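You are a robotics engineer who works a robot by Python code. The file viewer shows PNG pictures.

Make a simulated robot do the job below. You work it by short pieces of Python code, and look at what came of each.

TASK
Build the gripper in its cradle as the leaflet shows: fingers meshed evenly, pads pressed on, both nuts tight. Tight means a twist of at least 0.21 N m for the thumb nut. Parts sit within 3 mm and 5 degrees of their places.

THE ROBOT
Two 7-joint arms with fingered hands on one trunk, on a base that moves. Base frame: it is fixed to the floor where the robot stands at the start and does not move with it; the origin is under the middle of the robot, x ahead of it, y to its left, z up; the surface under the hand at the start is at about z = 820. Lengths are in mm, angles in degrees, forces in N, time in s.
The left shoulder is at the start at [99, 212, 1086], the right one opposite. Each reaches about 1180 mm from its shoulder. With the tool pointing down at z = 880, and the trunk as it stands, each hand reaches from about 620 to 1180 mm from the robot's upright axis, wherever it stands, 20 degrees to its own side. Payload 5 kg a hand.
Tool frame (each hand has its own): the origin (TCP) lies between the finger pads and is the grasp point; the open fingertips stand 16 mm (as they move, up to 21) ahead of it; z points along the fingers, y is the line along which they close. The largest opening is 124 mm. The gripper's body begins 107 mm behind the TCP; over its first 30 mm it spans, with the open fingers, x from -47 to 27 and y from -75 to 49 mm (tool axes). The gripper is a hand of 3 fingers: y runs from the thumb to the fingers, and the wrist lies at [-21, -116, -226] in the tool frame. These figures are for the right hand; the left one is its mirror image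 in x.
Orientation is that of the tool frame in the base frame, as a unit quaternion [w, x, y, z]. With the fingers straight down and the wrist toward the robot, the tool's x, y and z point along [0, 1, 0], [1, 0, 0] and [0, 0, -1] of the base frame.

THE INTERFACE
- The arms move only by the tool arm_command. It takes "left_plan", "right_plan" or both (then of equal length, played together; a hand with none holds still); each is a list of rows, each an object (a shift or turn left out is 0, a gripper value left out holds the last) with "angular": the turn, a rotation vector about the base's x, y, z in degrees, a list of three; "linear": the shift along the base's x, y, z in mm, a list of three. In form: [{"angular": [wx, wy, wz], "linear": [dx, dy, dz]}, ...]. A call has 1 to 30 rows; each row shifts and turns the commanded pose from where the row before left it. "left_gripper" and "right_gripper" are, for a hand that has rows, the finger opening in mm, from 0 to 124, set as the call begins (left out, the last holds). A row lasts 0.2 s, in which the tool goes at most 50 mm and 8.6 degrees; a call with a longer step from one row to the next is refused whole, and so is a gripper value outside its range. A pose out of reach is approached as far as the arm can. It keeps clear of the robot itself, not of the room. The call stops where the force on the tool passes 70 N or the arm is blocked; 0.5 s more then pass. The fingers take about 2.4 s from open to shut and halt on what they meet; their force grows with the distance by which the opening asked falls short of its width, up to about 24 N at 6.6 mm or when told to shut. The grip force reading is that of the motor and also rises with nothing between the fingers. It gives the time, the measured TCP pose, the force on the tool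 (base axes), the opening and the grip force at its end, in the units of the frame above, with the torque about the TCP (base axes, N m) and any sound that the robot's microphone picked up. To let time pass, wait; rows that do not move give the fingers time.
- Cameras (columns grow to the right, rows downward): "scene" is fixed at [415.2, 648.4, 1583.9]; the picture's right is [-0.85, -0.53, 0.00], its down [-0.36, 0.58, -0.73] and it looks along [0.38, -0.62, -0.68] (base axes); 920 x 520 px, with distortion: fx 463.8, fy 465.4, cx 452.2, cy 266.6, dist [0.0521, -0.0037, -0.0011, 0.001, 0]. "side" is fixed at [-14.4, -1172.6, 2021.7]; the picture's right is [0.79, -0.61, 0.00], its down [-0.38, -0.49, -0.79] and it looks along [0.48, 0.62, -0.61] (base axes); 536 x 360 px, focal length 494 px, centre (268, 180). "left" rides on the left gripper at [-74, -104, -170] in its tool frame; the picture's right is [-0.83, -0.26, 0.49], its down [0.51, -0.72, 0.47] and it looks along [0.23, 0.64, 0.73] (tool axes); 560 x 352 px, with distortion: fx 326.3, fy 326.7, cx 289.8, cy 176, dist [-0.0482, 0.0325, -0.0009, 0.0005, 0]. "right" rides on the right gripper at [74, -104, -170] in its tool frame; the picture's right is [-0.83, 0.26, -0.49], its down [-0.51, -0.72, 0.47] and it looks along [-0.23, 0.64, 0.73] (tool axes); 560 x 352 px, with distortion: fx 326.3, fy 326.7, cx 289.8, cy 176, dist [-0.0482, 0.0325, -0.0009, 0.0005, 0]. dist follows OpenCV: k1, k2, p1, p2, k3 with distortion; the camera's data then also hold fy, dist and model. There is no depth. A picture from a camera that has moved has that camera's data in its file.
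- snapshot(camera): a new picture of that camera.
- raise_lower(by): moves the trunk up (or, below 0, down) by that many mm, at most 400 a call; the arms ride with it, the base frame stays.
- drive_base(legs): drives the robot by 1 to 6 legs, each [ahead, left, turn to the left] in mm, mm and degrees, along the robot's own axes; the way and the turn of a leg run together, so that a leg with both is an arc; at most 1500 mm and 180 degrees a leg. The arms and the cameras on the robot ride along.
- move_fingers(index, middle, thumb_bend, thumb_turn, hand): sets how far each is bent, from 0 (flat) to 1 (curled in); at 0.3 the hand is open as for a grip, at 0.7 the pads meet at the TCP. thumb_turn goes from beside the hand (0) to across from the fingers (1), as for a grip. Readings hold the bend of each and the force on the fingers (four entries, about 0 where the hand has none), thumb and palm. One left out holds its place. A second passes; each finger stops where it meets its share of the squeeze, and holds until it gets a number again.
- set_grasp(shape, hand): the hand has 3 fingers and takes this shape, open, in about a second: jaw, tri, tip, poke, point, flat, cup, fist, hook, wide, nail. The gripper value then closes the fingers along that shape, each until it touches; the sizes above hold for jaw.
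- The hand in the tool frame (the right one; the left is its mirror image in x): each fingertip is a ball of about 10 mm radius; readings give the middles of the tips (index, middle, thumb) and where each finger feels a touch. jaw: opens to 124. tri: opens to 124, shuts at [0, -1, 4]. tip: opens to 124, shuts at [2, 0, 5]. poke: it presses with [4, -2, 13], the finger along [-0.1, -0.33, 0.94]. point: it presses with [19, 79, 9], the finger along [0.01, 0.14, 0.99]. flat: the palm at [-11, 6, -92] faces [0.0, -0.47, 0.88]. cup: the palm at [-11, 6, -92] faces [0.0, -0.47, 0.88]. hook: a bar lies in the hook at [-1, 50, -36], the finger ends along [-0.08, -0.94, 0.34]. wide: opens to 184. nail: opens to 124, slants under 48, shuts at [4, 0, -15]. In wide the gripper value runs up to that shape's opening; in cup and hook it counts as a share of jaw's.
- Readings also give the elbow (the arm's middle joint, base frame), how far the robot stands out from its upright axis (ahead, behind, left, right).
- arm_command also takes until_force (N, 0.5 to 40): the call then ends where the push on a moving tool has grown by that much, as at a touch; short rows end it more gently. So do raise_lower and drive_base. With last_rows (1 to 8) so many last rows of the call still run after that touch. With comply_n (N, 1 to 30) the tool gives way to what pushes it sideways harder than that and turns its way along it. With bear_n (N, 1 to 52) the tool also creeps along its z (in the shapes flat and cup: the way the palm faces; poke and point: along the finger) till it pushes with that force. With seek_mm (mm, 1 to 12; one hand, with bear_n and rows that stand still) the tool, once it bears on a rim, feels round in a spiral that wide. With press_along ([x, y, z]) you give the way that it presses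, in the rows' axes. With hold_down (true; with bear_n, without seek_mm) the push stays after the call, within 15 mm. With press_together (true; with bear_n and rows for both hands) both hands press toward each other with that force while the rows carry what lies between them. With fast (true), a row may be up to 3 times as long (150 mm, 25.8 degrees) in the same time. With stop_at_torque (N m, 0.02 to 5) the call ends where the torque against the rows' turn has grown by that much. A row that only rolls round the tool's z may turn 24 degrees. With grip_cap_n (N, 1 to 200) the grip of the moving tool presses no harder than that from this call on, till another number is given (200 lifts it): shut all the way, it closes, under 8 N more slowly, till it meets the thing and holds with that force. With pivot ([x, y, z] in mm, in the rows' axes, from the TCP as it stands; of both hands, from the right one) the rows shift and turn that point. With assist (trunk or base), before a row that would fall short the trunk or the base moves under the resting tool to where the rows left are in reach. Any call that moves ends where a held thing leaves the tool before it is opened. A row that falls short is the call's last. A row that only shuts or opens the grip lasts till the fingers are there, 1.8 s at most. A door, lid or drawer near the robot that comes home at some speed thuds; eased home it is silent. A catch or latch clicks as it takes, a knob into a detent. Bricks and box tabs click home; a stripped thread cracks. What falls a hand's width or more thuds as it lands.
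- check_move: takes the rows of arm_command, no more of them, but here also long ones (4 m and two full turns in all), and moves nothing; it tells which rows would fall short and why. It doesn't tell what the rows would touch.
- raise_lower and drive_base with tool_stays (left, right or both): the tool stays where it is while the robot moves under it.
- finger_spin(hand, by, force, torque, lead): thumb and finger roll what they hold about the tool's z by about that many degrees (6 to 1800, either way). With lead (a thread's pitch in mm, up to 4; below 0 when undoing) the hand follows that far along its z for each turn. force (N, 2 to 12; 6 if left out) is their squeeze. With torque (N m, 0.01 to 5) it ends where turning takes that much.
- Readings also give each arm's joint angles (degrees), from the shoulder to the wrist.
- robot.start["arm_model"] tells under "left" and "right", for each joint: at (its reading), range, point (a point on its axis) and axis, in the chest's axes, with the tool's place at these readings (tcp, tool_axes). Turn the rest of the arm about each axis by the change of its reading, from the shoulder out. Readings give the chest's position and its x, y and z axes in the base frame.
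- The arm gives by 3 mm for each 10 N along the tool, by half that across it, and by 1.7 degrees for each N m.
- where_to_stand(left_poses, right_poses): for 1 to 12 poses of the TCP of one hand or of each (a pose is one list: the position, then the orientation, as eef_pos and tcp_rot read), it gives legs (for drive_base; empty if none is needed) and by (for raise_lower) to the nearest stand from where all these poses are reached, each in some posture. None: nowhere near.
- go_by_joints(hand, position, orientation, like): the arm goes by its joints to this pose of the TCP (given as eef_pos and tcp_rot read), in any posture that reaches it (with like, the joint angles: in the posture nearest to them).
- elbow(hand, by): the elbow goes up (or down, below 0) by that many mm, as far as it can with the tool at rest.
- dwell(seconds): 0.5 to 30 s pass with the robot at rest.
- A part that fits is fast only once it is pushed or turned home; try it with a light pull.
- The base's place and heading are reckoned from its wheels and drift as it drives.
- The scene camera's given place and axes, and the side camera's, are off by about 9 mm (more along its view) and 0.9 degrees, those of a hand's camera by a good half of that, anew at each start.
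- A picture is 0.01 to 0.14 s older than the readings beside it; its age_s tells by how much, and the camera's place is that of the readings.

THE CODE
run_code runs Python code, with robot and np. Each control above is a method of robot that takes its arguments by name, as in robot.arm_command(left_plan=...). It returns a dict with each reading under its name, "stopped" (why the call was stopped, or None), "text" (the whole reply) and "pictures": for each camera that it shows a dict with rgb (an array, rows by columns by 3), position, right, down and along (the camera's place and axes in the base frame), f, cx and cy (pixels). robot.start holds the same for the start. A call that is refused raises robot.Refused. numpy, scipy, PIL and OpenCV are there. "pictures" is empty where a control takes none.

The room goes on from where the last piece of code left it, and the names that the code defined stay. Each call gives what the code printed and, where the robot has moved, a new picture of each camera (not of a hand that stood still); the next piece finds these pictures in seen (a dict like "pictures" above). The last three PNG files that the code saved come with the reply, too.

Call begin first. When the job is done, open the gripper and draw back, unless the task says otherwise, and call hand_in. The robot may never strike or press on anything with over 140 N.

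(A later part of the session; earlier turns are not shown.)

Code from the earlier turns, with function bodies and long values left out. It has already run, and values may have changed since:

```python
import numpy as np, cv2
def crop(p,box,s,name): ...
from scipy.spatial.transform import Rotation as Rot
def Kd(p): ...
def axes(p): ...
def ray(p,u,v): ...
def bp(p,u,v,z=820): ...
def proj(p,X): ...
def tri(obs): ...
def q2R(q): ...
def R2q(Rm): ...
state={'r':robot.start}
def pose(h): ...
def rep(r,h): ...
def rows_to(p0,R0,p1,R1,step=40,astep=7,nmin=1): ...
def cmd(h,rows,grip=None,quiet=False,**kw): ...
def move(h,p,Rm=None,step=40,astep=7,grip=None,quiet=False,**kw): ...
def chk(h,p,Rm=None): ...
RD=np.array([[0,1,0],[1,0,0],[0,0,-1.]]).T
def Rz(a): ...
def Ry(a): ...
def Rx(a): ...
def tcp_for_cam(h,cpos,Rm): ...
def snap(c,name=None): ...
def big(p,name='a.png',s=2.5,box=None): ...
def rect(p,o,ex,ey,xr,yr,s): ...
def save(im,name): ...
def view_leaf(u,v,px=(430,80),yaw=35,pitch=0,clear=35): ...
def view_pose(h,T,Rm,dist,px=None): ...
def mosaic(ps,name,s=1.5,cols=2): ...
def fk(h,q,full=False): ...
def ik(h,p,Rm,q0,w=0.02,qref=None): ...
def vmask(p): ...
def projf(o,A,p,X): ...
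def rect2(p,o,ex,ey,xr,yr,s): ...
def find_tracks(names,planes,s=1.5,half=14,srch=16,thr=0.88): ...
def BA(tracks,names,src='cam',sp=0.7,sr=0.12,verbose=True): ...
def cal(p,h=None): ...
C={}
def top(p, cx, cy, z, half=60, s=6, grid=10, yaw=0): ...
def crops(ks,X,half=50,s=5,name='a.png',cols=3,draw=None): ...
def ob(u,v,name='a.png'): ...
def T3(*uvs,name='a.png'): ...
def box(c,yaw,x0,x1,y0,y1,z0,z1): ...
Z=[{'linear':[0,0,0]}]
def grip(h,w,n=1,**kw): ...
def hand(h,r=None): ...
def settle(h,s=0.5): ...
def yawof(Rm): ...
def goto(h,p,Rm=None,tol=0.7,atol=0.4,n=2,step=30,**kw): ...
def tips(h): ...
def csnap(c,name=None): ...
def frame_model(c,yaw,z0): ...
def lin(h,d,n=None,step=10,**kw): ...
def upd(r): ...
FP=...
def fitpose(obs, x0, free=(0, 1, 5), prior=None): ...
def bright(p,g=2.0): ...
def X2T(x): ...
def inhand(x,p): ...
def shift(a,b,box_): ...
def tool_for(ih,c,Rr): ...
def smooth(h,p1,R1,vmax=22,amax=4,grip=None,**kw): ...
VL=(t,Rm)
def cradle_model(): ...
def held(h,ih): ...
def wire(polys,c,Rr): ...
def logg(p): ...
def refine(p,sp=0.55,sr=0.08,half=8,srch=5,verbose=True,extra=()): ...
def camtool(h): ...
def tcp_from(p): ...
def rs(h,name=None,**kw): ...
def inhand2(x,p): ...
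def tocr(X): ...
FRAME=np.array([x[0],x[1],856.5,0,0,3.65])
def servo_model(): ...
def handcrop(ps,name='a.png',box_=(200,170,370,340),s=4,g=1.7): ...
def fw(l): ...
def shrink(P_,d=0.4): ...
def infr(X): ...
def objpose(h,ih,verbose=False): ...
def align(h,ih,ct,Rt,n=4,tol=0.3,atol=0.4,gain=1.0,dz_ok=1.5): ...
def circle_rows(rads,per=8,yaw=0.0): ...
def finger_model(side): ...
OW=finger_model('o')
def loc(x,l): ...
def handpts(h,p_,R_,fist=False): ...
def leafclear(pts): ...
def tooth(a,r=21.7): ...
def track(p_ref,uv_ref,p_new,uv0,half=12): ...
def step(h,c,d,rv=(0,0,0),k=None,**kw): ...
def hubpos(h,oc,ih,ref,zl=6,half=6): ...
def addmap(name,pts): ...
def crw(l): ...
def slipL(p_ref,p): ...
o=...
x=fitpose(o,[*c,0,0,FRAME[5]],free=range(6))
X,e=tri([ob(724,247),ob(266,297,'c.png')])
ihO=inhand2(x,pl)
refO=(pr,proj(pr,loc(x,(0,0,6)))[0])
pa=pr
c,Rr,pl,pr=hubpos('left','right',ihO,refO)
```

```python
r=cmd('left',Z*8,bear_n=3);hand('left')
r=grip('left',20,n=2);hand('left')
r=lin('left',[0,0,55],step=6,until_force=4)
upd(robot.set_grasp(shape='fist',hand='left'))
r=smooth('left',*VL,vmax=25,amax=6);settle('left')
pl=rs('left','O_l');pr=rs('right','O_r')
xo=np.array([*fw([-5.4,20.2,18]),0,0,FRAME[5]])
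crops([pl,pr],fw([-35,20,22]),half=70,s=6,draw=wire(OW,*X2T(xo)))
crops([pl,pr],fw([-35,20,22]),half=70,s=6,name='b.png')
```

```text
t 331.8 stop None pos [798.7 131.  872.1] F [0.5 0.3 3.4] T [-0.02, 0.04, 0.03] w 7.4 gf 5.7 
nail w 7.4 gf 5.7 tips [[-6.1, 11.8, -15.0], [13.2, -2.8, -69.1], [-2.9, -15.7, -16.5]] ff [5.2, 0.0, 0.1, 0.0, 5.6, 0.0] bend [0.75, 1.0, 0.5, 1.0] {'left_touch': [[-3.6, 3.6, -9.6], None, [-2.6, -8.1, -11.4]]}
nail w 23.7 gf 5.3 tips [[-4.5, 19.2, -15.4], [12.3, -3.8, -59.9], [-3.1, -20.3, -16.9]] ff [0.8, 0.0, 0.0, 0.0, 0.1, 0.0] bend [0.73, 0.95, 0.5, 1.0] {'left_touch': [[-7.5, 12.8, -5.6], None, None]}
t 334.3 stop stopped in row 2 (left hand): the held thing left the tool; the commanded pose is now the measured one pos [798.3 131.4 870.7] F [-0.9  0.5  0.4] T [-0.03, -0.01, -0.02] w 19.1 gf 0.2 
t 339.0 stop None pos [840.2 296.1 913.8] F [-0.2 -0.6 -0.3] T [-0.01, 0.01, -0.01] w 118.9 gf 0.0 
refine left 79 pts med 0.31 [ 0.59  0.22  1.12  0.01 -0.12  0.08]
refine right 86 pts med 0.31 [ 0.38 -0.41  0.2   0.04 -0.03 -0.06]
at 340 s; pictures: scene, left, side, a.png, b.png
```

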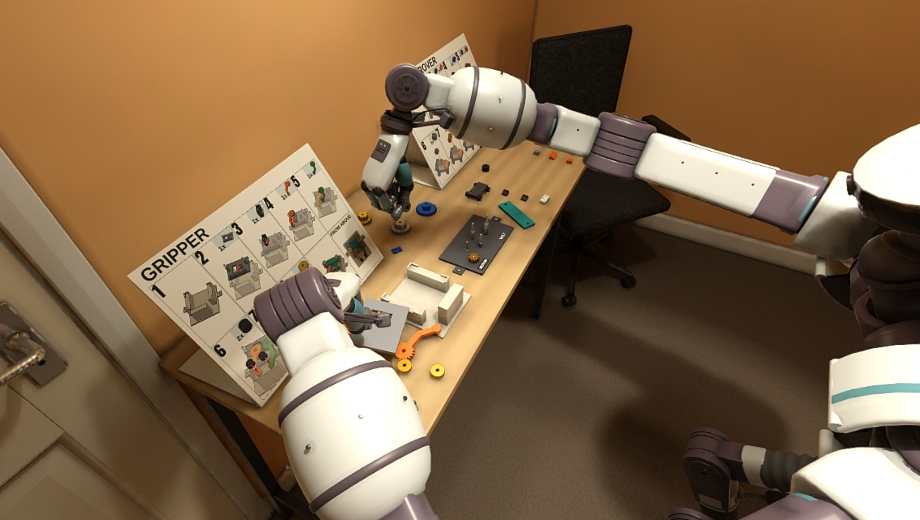

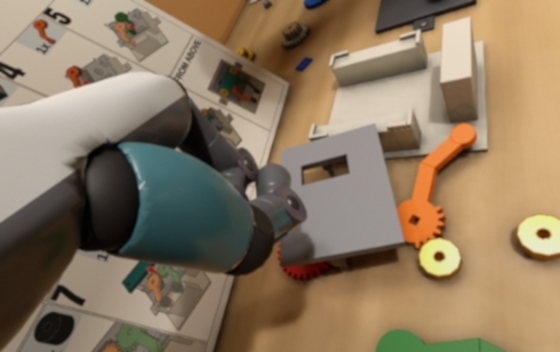

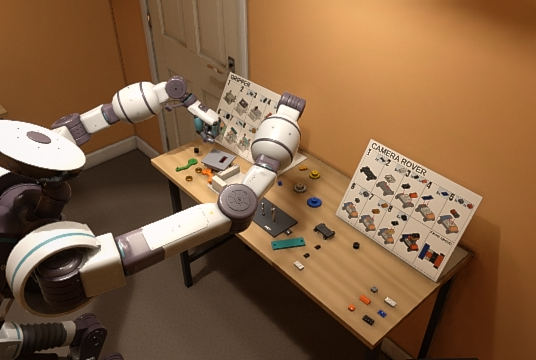

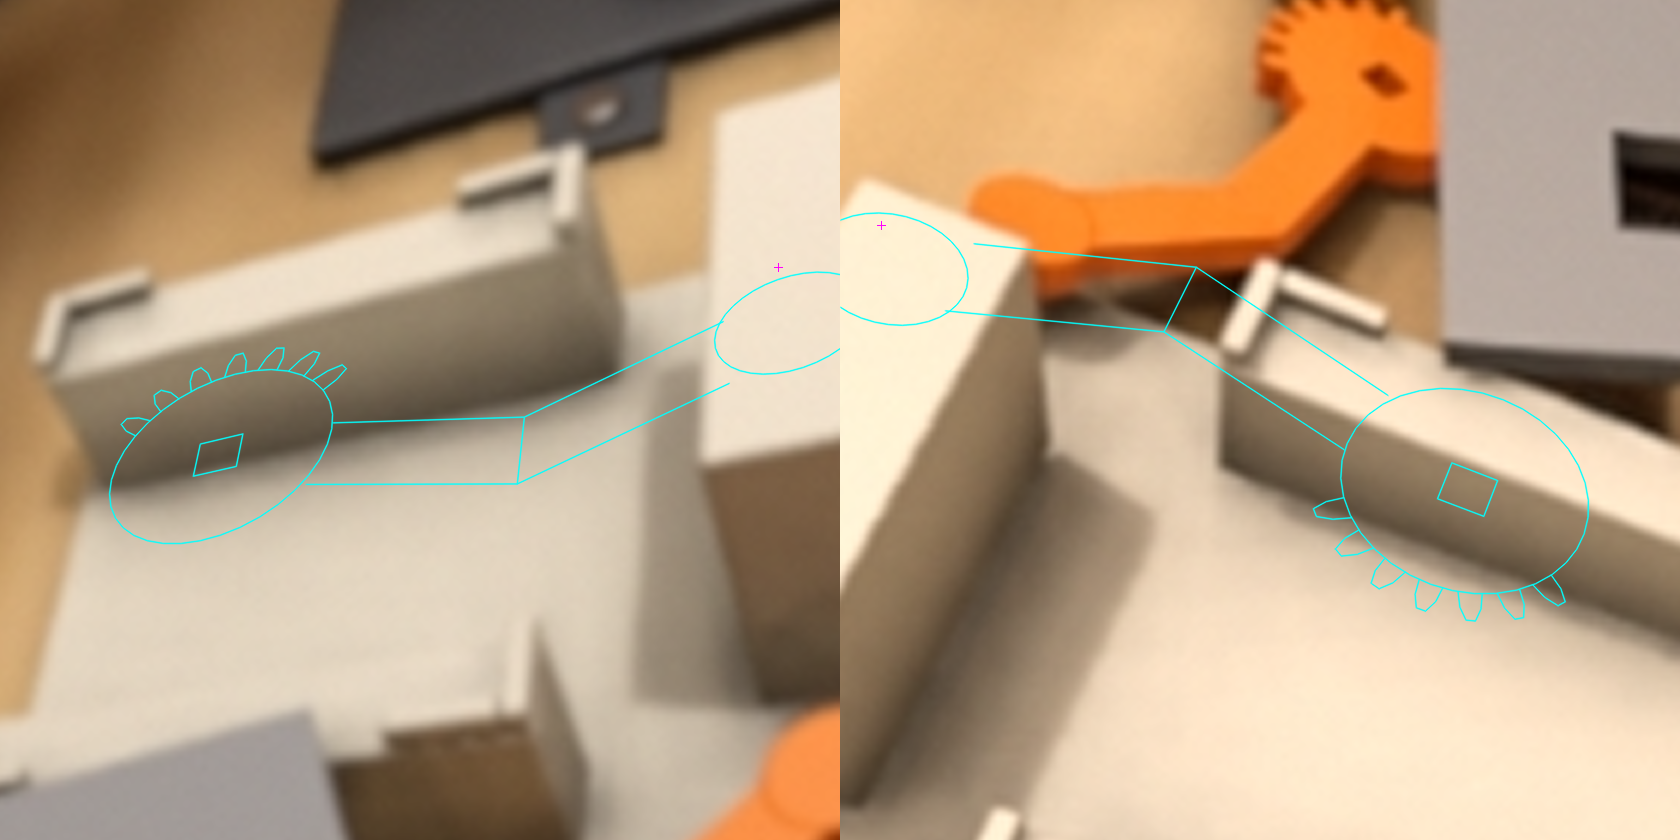

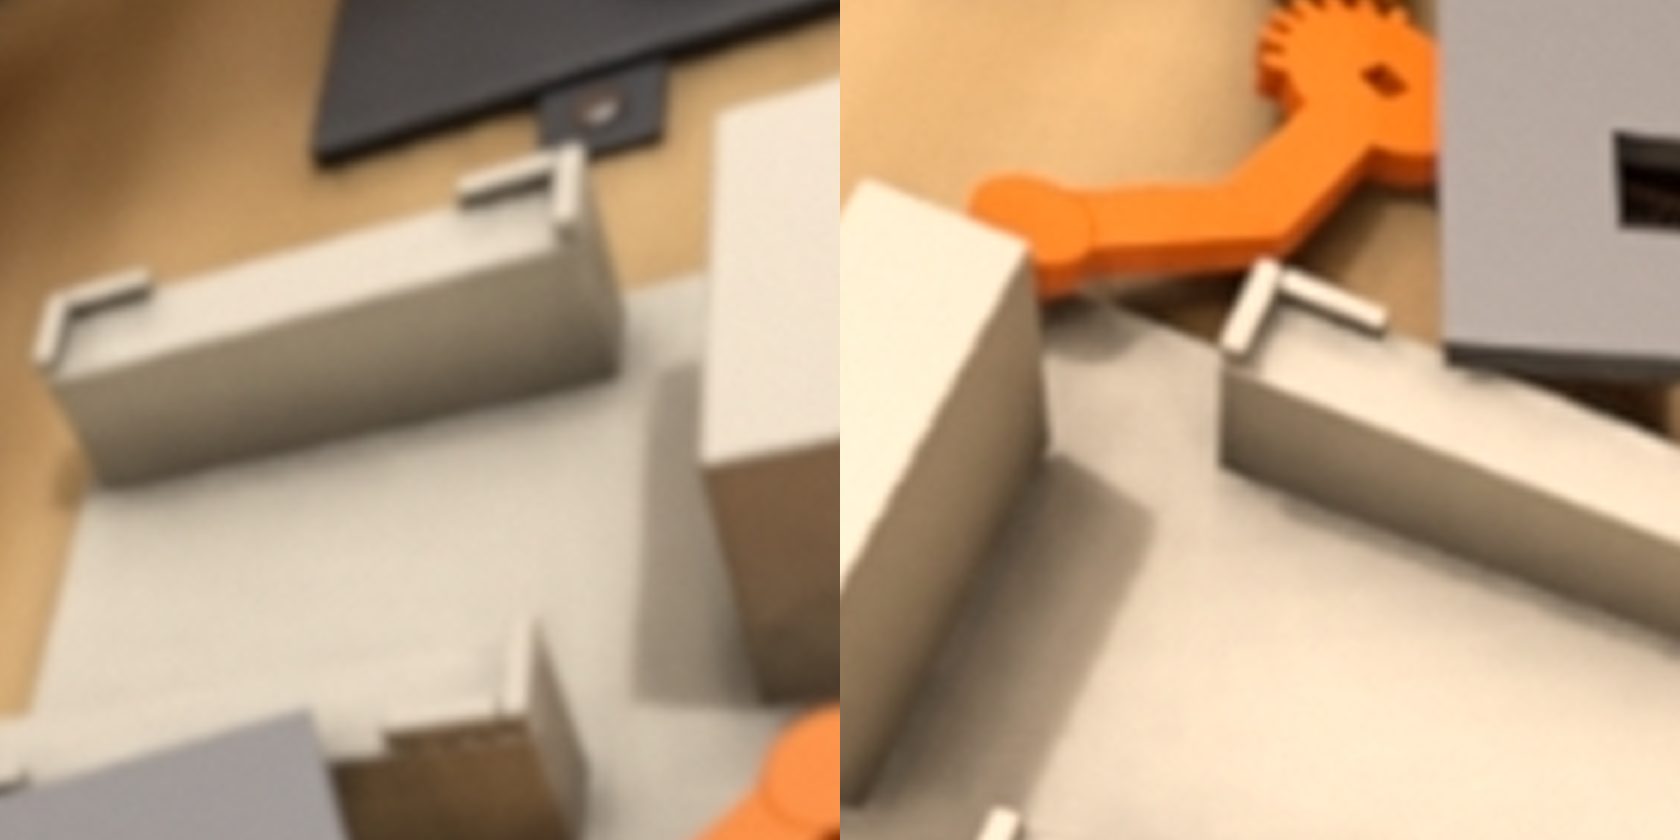

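```python
class Halt(Exception): pass
def cmd(h,rows,grip=None,quiet=False,ok=False,**kw):
    a={h+'_plan':rows}
    if grip is not None: a[h+'_gripper']=grip
    r=upd(robot.arm_command(**a,**kw))
    if not quiet or r['stopped']: rep(r,h)
    if r['stopped'] and not ok: raise Halt(r['stopped'])
    return r
hand('left')
r=lin('left',[0,0,70],step=8,until_force=4)
settle('left');pl=rs('left','M0');pr=rs('right','M1');ps=snap('scene','S5')
big(pl,'a.png');big(pr,'b.png')
```

```text
fist w 118.9 gf 0.2 tips [[-8.9, -5.4, -69.2], [13.8, -8.5, -69.3], [-27.4, 20.4, -23.9]] ff [0.0, 0.0, 0.1, 0.1, 0.0, 0.0] bend [1.0, 1.0, 0.84, 0.83] {}
t 342.7 stop None pos [838.6 297.2 982.9] F [ 0.  -0.2 -0.8] T [0.0, 0.01, -0.06] w 118.9 gf 0.0 
refine left 78 pts med 0.35 [ 0.27 -0.04  0.3  -0.02 -0.01 -0.02]
refine right 93 pts med 0.31 [ 0.28 -0.5   0.19  0.06 -0.05 -0.07]
at 343 s; pictures: scene, left, side, a.png, b.png
```

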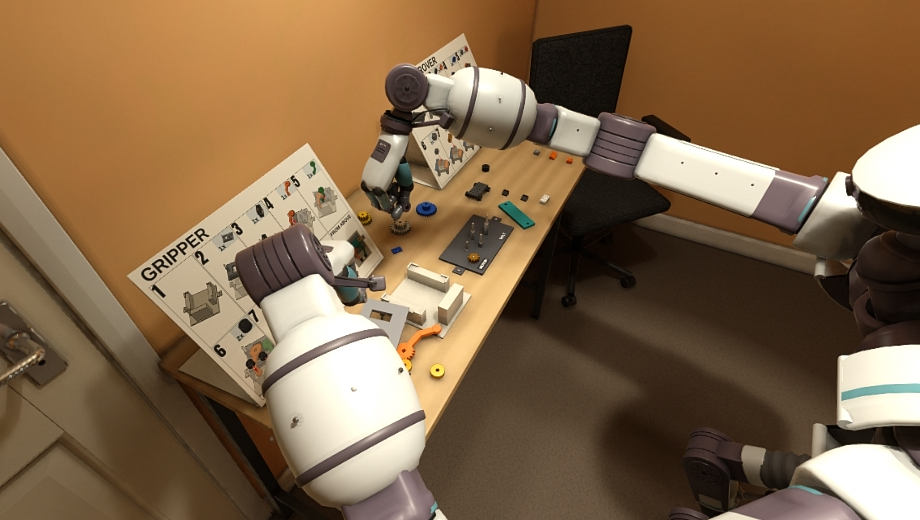

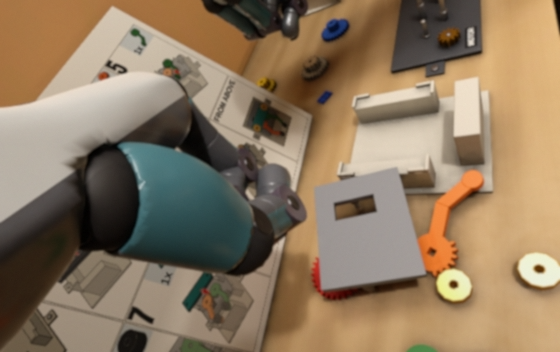

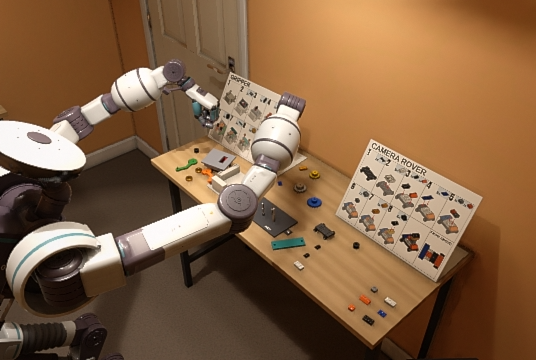

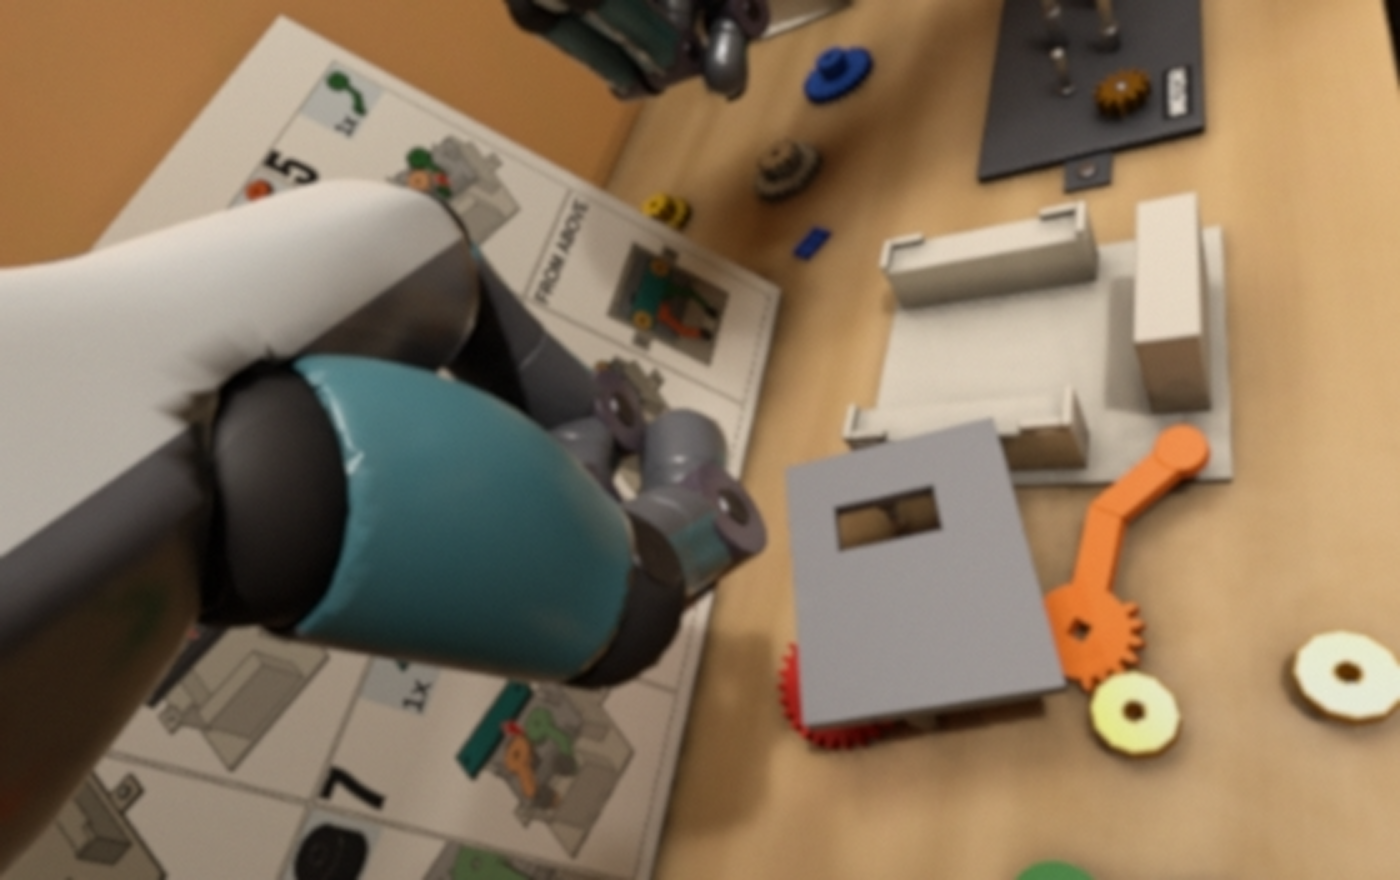

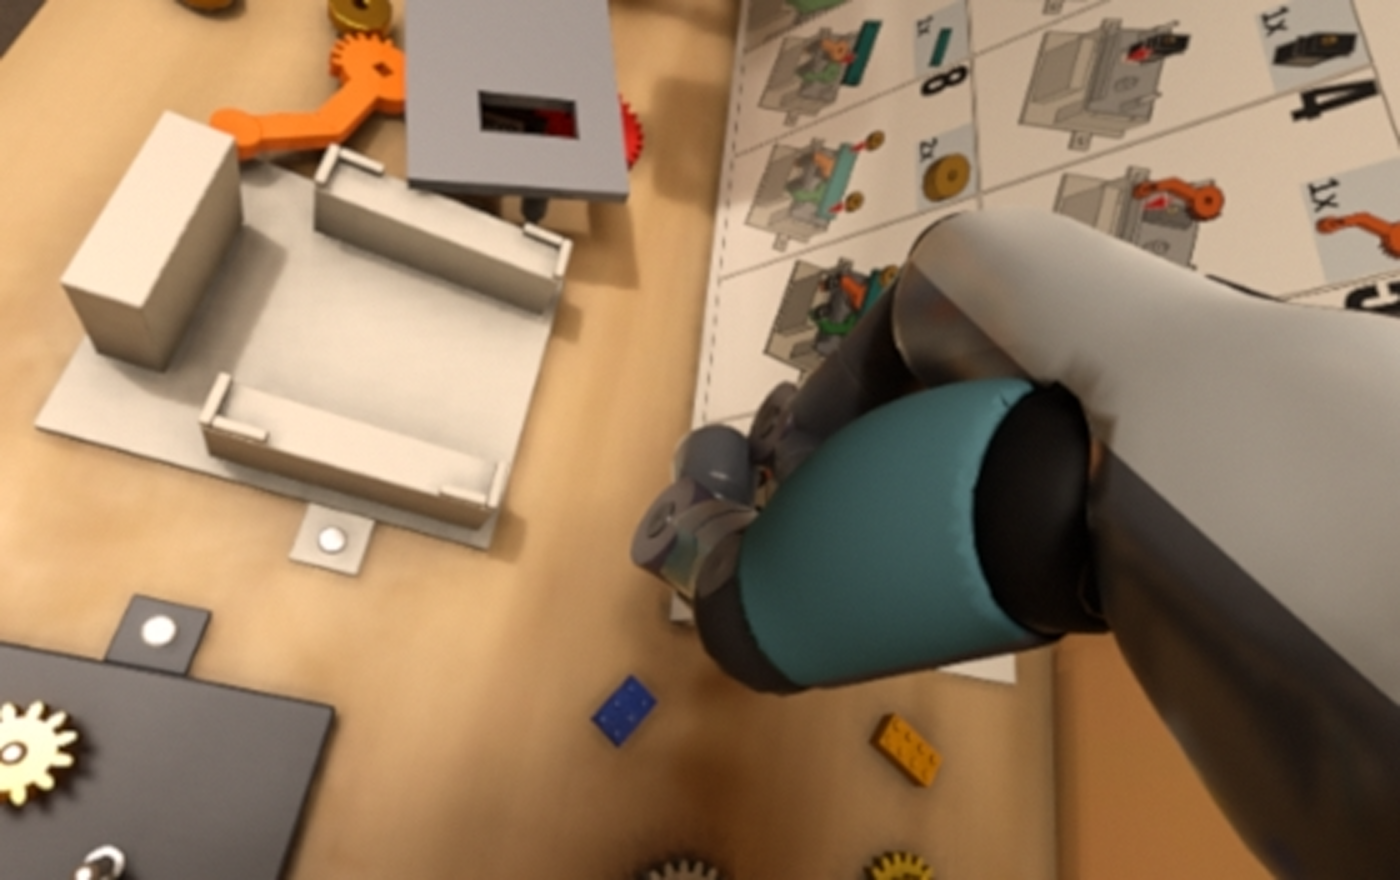

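```python
r=smooth('right',[880,-60,1000],Rz(45)@RD,vmax=25,amax=6)
vs=[('M2',Rz(-10)@Ry(-12)@RD,330,(420,130)),('M3',Rz(25)@Ry(-12)@RD,330,(420,130)),('M4',Rz(-20)@Ry(15)@RD,290,(420,160))]
for nme,Rm,dist,px in vs:
    t=view_pose('left',[820,240,845],Rm,dist,px);t[2]=max(t[2],925)
    hp=handpts('left',t,Rm,True);print(nme,t,'leaf',leafclear(hp),'zmin',hp[:,2].min())
    assert leafclear(hp)>25
    smooth('left',t,Rm,vmax=25,amax=5);settle('left');rs('left',nme)
mosaic([bright(C[k],1.3) for k in('M0','M2','M3','M4')],'a.png',1.5,2)
```

```text
t 345.6 stop None pos [879.3 -60.5 998.7] F [0.3 0.  0.3] T [0.02, -0.05, 0.0] w 0.0 gf 0.0 
M2 [736.5 382.4 925. ] leaf 177.15105933054804 zmin 924.2016589063851
t 348.8 stop None pos [738.2 381.9 926.7] F [ 0.5 -0.1 -0.7] T [0.0, 0.01, 0.01] w 118.9 gf 0.1 
refine left 113 pts med 0.16 [-0.   -0.62  0.55 -0.06 -0.05 -0.04]
M3 [669.9 308.7 925. ] leaf 242.18768651058724 zmin 924.2016589063851
t 352.0 stop None pos [669.7 308.5 923.4] F [0.1 0.3 0.2] T [0.0, -0.01, 0.03] w 118.9 gf 0.1 
refine left 88 pts med 0.16 [ 0.24 -0.33  0.52 -0.04 -0.08 -0.03]
M4 [829.5 350.7 929. ] leaf 83.68370501798583 zmin 928.1188744472188
t 356.0 stop None pos [828.7 350.7 929.3] F [-0.2  0.5 -0.7] T [-0.01, -0.01, 0.0] w 118.9 gf 0.0 
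refine left 68 pts med 0.24 [ 0.15 -0.53  0.04  0.01 -0.08 -0.  ]
at 357 s; pictures: scene, right, left, side, a.png
```

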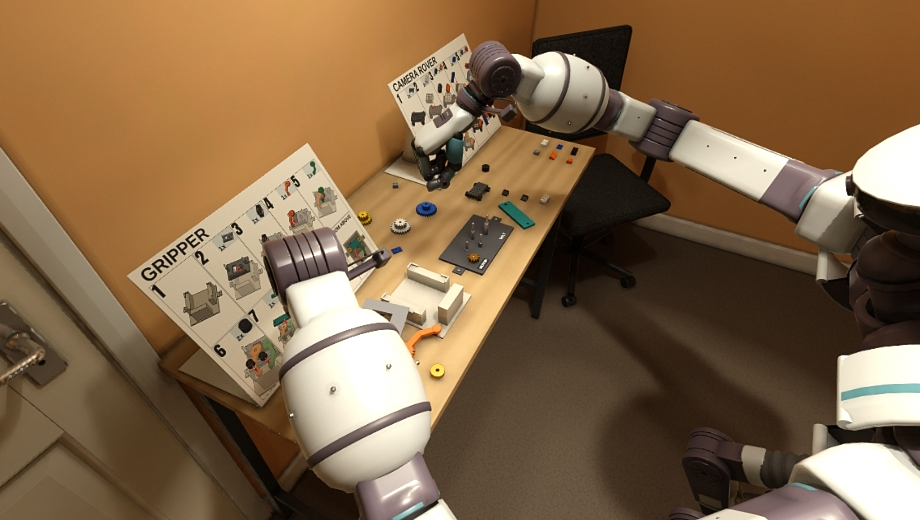

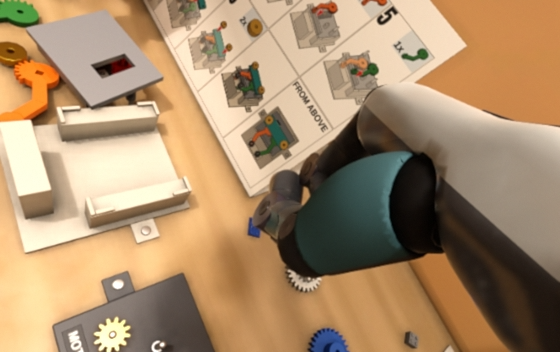

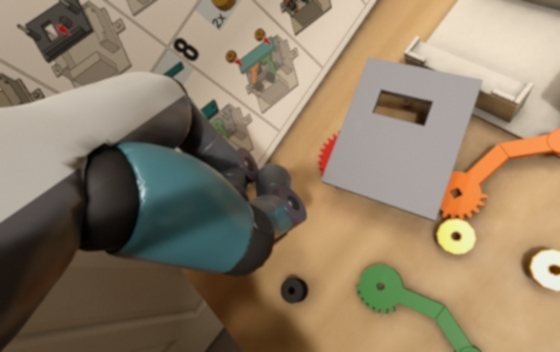

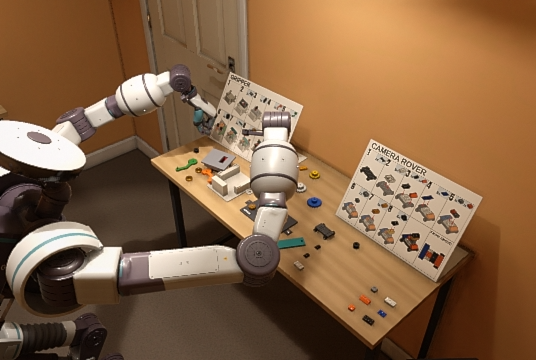

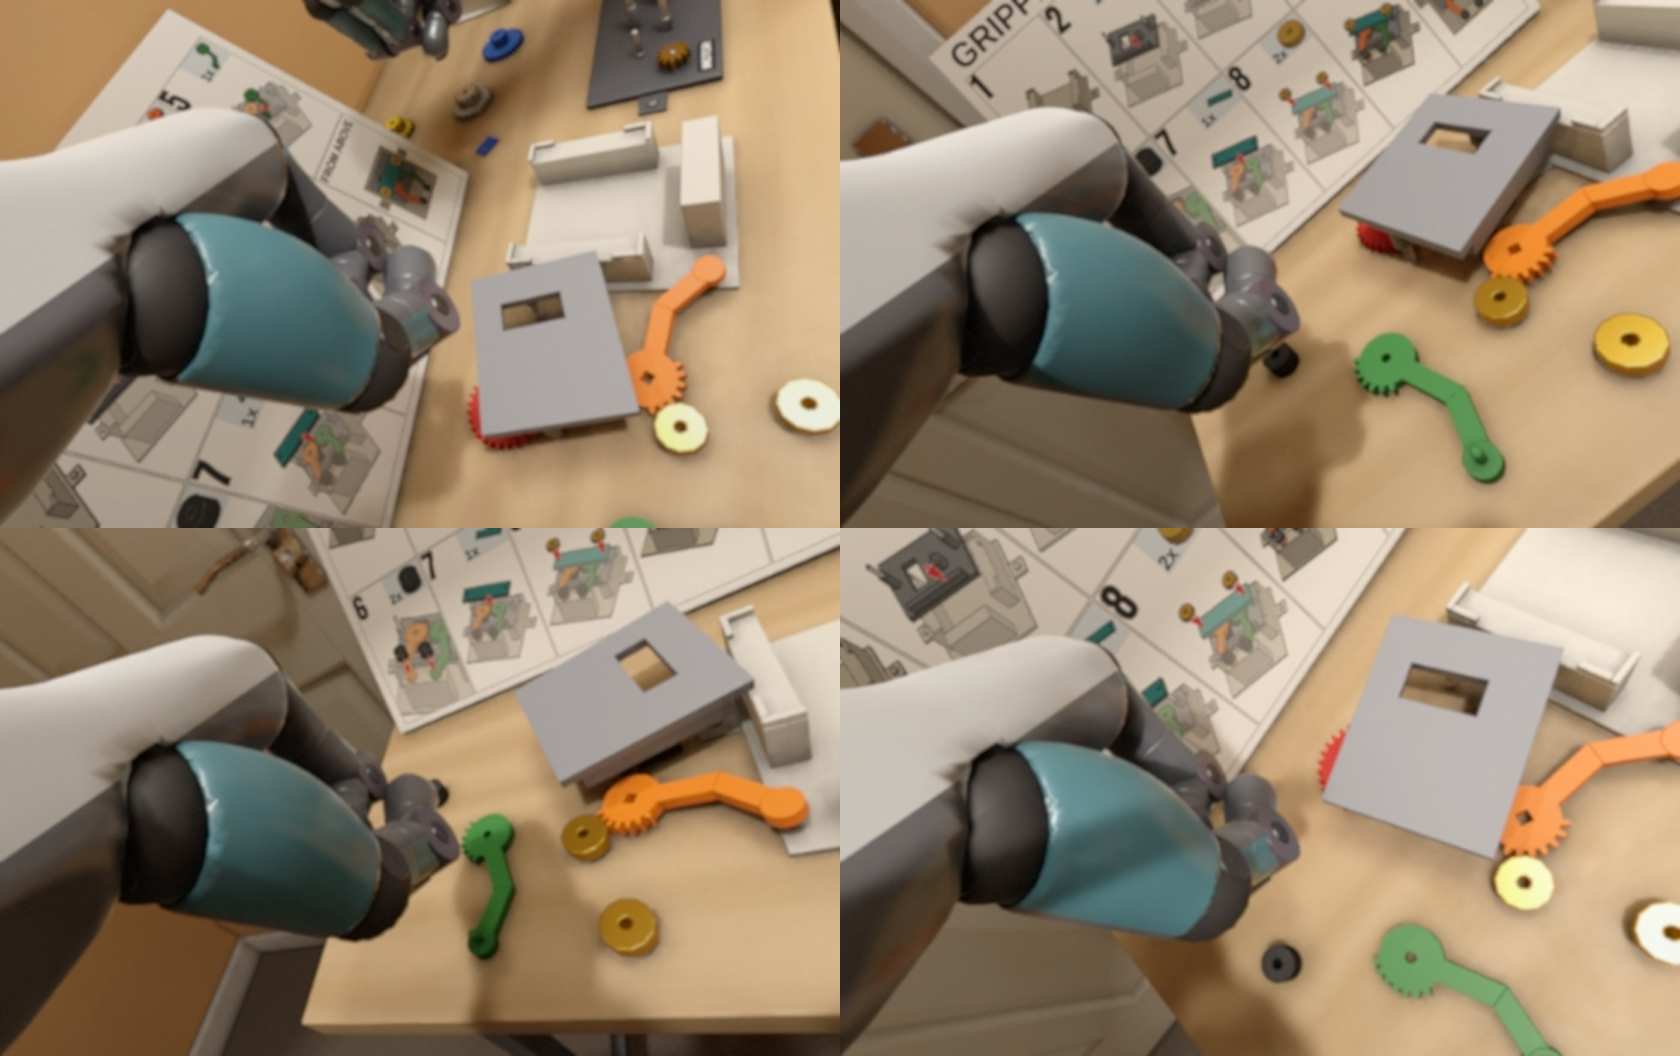

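```python
def m(k,u,v):
    i=['M0','M2','M3','M4'].index(k);return (C[k],(u-840*(i%2))/1.5,(v-528*(i//2))/1.5)
cs={'BL':[('M0',472,281),('M2',1433,95),('M3',668,602),('M4',1393,615)],'FL':[('M0',596,253),('M2',1561,108),('M3',753,680),('M4',1563,649)],
'FR':[('M0',640,412),('M2',1465,251),('M3',561,782),('M4',1493,857)],'BR':[('M0',483,435),('M2',1341,210),('M3',516,690),('M4',1324,799)]}
Q={}
for k,v in cs.items():
    Q[k],e=tri([m(*a) for a in v]);print(k,Q[k],e)
A_=np.array([[*FP[k][:2],0] for k in Q]);B_=np.array(list(Q.values()))
Rr=Rot.align_vectors(B_-B_.mean(0),A_)[0].as_matrix();cF=B_.mean(0);RF=Rr
print(cF,RF*100);print('studs',cF+RF@FP['studL'],cF+RF@FP['studR'],'rib',cF+RF@FP['ribLb'],cF+RF@FP['ribRb'],'pin',cF+RF@FP['pin'])
C['M5']=rs('right')
crops([bright(C[k],2.2) for k in('M3','M2','M1','M5')],[825,232,835],half=70,s=5,cols=2)
```

```text
BL [891.1 195.9 873.2] [0.2, 1.2, 0.7, 0.4]
FL [809.4 164.7 861.7] [1.4, 1.0, 0.1, 0.4]
FR [768.8 266.9 860.7] [1.2, 1.8, 0.6, 0.6]
BR [850.3 299.1 873.6] [1.0, 1.2, 1.8, 0.6]
[829.9 231.7 867.3] [[ 92.2  36.6  12.9]
 [ 36.2 -93.1   4.8]
 [ 13.8   0.3 -99. ]]
studs [860.1 192.9 819.6] [825.7 280.4 819.3] rib [813.9 179.1 844.5] [782.4 259.1 844.2] pin [820.7 249.5 840. ]
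refine right 144 pts med 0.18 [-0.23 -0.09 -0.24 -0.06 -0.05 -0.03]
at 357 s; pictures: a.png
```

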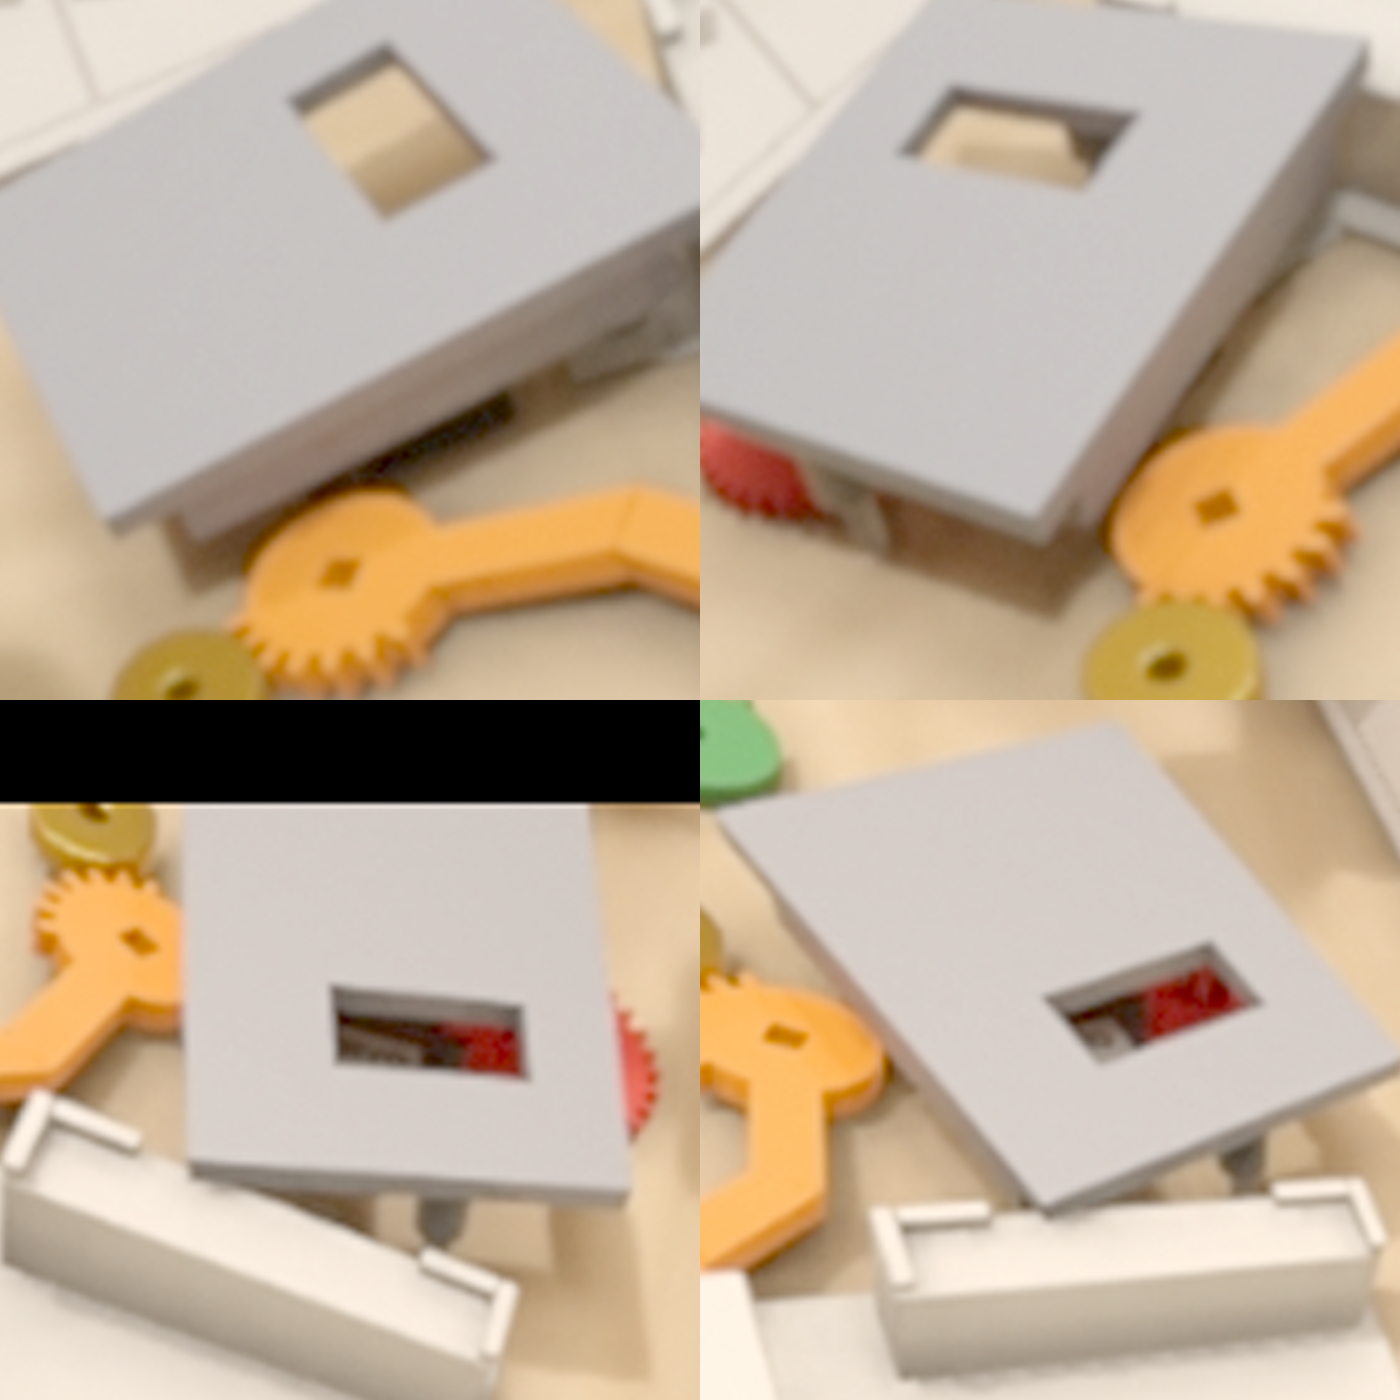

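```python
RL_pick=np.c_[-RF[:,1],RF[:,0],RF[:,2]]
pL_pick=cF+RF@[0.5,-30,3]
RL_ho=Rx(-90)@RD;RR_ho=Rx(90)@RD
print(RL_pick*100,pL_pick,leafclear(handpts('left',pL_pick,RL_pick)))
for nm,h,p_,R_ in [('pick','left',pL_pick,RL_pick),('ho','left',[780,100,985],RL_ho),('ho','right',[780,100,1033],RR_ho),('ho','left',[760,100,985],Rz(15)@RL_ho),('ho','right',[760,100,1033],Rz(15)@RR_ho),('pre','right',[780,0,1033],RR_ho)]:
    qq,e=ik(h,np.array(p_,float),R_,state['r'][h+'_joint angles']);print(nm,h,qq,round(e,2),fk(h,qq,True)[2][3])
chk('right',[780,-40,1033],RR_ho)
chk('left',[780,100,985],RL_ho)
```

```text
[[-36.6  92.2  12.9]
 [ 93.1  36.2   4.8]
 [ -0.3  13.8 -99. ]] [819.8 259.9 864.3] 76.44951547546309
pick left [ 97.4  48.6 -54.1 111.7  33.4 -94.   67.4] 0.01 [405.9 551.4 937.2]
ho left [ 65.1  39.6 -19.1 109.9  91.  -35.7  56.3] 0.01 [310.2 507.6 768.8]
ho right [ 69.5  10.1 -18.9 111.9  54.6 -51.1  72.7] 0.02 [ 386.7 -283.8  704.6]
ho left [ 54.3  13.8   1.4 122.   55.5 -55.   67.4] 0.01 [277.3 326.9 651.8]
ho right [ 85.   31.6 -42.5 105.6  92.  -31.6  61.2] 0.01 [ 432.8 -442.   825. ]
pre right [ 69.3  24.4 -17.7 112.9  68.7 -45.8  71. ] 0.02 [ 368.1 -399.7  731.9]
every row is in reach
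right fingertips at the last pose, as now bent (base frame): [[775.0, -109.0, 1041.0], [772.0, -110.0, 1019.0], [801.0, -63.0, 1060.0]]
every row is in reach
left fingertips at the last pose, as now bent (base frame): [[774.0, 170.0, 993.0], [771.0, 169.0, 970.0], [800.0, 123.0, 1011.0]]
at 357 s; pictures: scene, side
```

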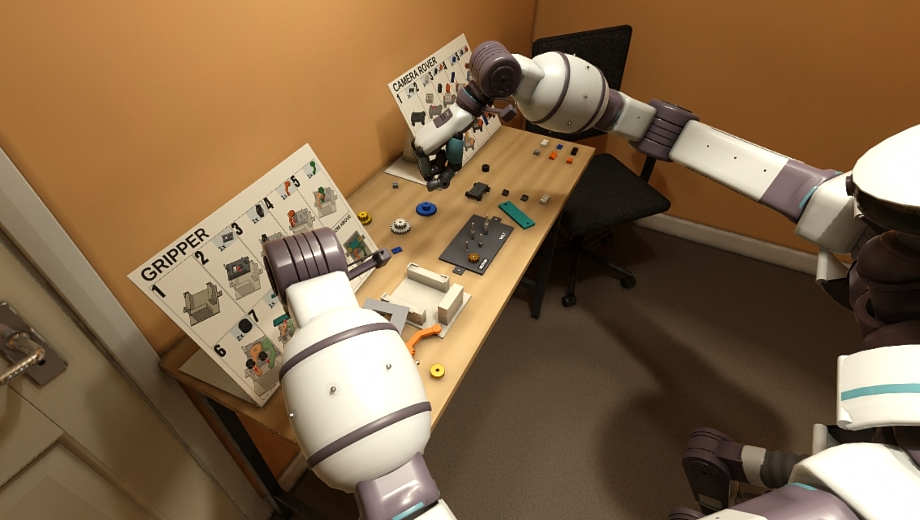

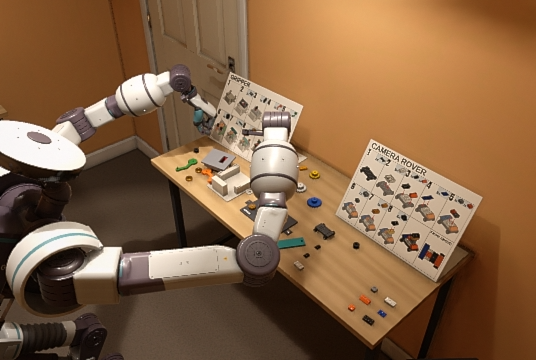

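```python
smooth('left',pL_pick-RL_pick[:,2]*110,RL_pick,vmax=20,amax=5)
upd(robot.set_grasp(shape='tri',hand='left'))
smooth('left',pL_pick-RL_pick[:,2]*40,RL_pick,vmax=12,grip=108,until_force=3);settle('left');hand('left')
pl=rs('left');print(tcp_from(pl)[0],pL_pick-RL_pick[:,2]*40)
FWb=box([0,0],0,-44,44,-55,55,None,0)+box([0,0],0,-16.2,24.6,9.7,30.3,None,0)
crops([pl],cF,half=110,s=4,draw=wire(FWb,cF,RF)+[[t,t+RL_pick[:,2]*40] for t in tips('left')])
```

```text
t 359.8 stop None pos [805.8 254.9 973.3] F [-0.1 -0.2 -0.7] T [-0.04, -0.01, -0.01] w 118.9 gf 0.0 
t 364.1 stop None pos [813.2 256.7 903.4] F [-0.1 -0.3  0.4] T [-0.02, -0.01, -0.03] w 107.1 gf 0.2 
tri w 107.1 gf 0.2 tips [[-12.1, 63.3, 4.9], [12.0, 63.6, 5.5], [0.0, -65.1, 3.5]] ff [0.0, 0.0, 0.1, 0.0, 0.0, 0.1] bend [0.36, 0.35, 0.36, 0.98] {}
refine left 115 pts med 0.24 [-0.43 -0.39  0.77  0.02 -0.02  0.06]
[814.6 258.4 903.5] [814.6 258.  903.9]
at 365 s; pictures: scene, left, side, a.png
```

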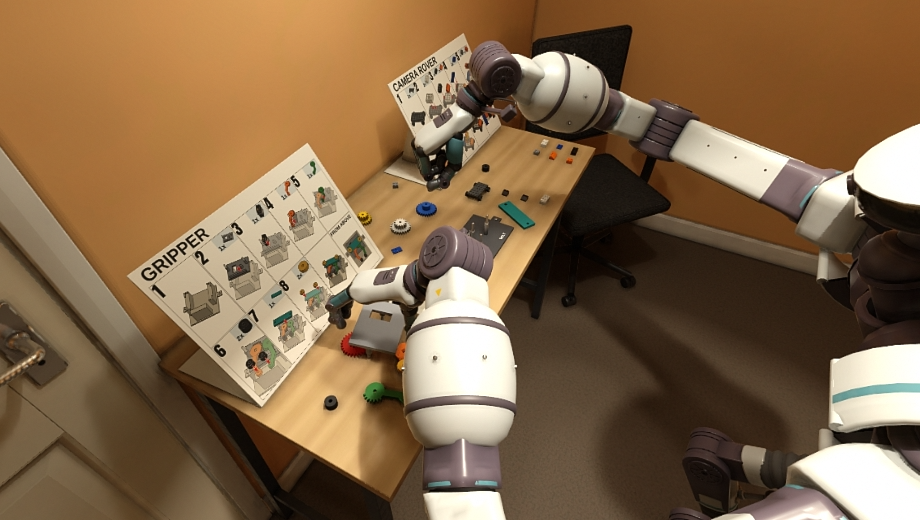

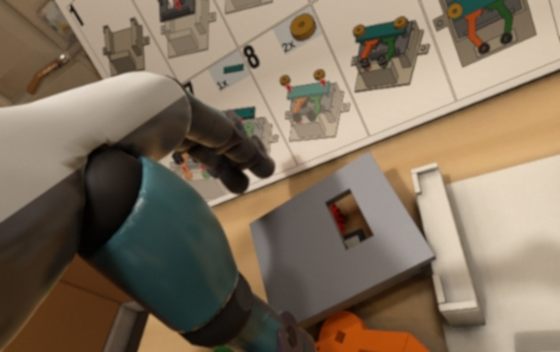

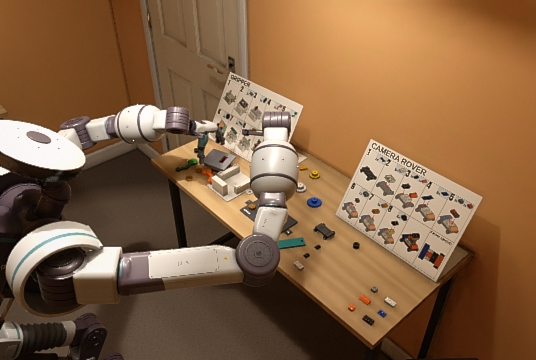

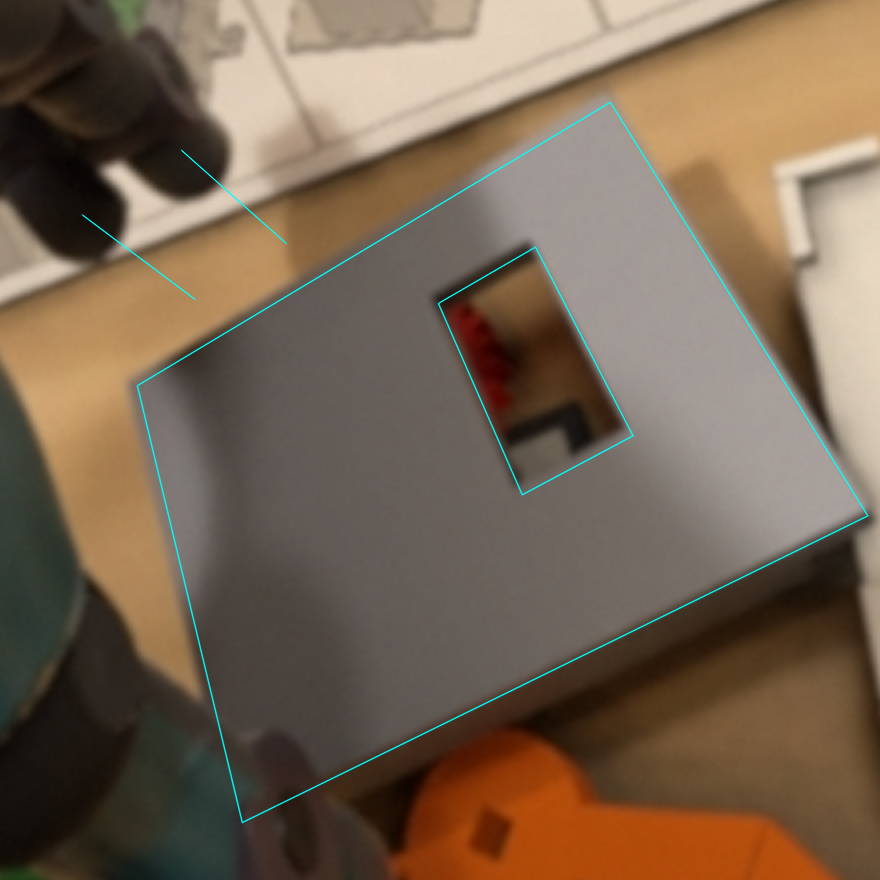

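```python
lin('left',RL_pick[:,2]*40,step=4,until_force=3);hand('left')
r=grip('left',0,n=6,grip_cap_n=16);rep(r,'left');hand('left')
p1=rs('left')
lin('left',[0,0,10],step=2);settle('left');hand('left')
p2=rs('left')
handcrop([p1,p2],box_=(200,110,480,352),s=2.8,g=1.3)
```

```text
t 367.2 stop None pos [818.  257.7 865.3] F [0.1 0.7 0.1] T [-0.04, 0.01, 0.04] w 107.1 gf 0.1 
tri w 107.1 gf 0.1 tips [[-12.1, 63.3, 4.9], [12.0, 63.6, 5.5], [0.0, -65.1, 3.5]] ff [0.0, 0.0, 0.0, 0.1, 0.1, 0.1] bend [0.36, 0.35, 0.36, 0.98] {}
t 369.6 stop None pos [817.9 257.6 865.2] F [ 0.  -0.3 -0.3] T [0.0, 0.02, -0.02] w 80.9 gf 16.3 
tri w 80.9 gf 16.3 tips [[-12.7, 51.0, 5.3], [12.0, 50.5, 3.5], [-0.5, -50.6, 3.9]] ff [7.6, 7.1, 0.0, 0.0, 15.8, 0.0] bend [0.43, 0.43, 0.44, 0.99] {'left_touch': [[-11.8, 45.3, 1.3], [12.1, 45.4, 0.5], [-0.3, -43.1, 0.6]]}
refine left 76 pts med 0.27 [ 0.91 -0.15  0.73 -0.04 -0.09 -0.03]
t 370.8 stop None pos [818.9 259.6 874.1] F [ 0.  -0.2  0.1] T [-0.01, 0.02, -0.03] w 79.1 gf 15.8 
tri w 78.9 gf 16.2 tips [[-11.9, 52.1, 5.2], [12.6, 49.2, 3.7], [-0.5, -50.6, 3.9]] ff [8.0, 5.6, 0.1, 0.0, 14.7, 0.0] bend [0.43, 0.45, 0.45, 0.99] {'left_touch': [[-12.6, 46.2, -0.9], [10.7, 46.5, -2.3], [0.5, -42.7, 0.5]]}
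refine left 85 pts med 0.27 [-0.15  0.18  0.83  0.01 -0.06  0.1 ]
at 371 s; pictures: scene, left, side, a.png
```

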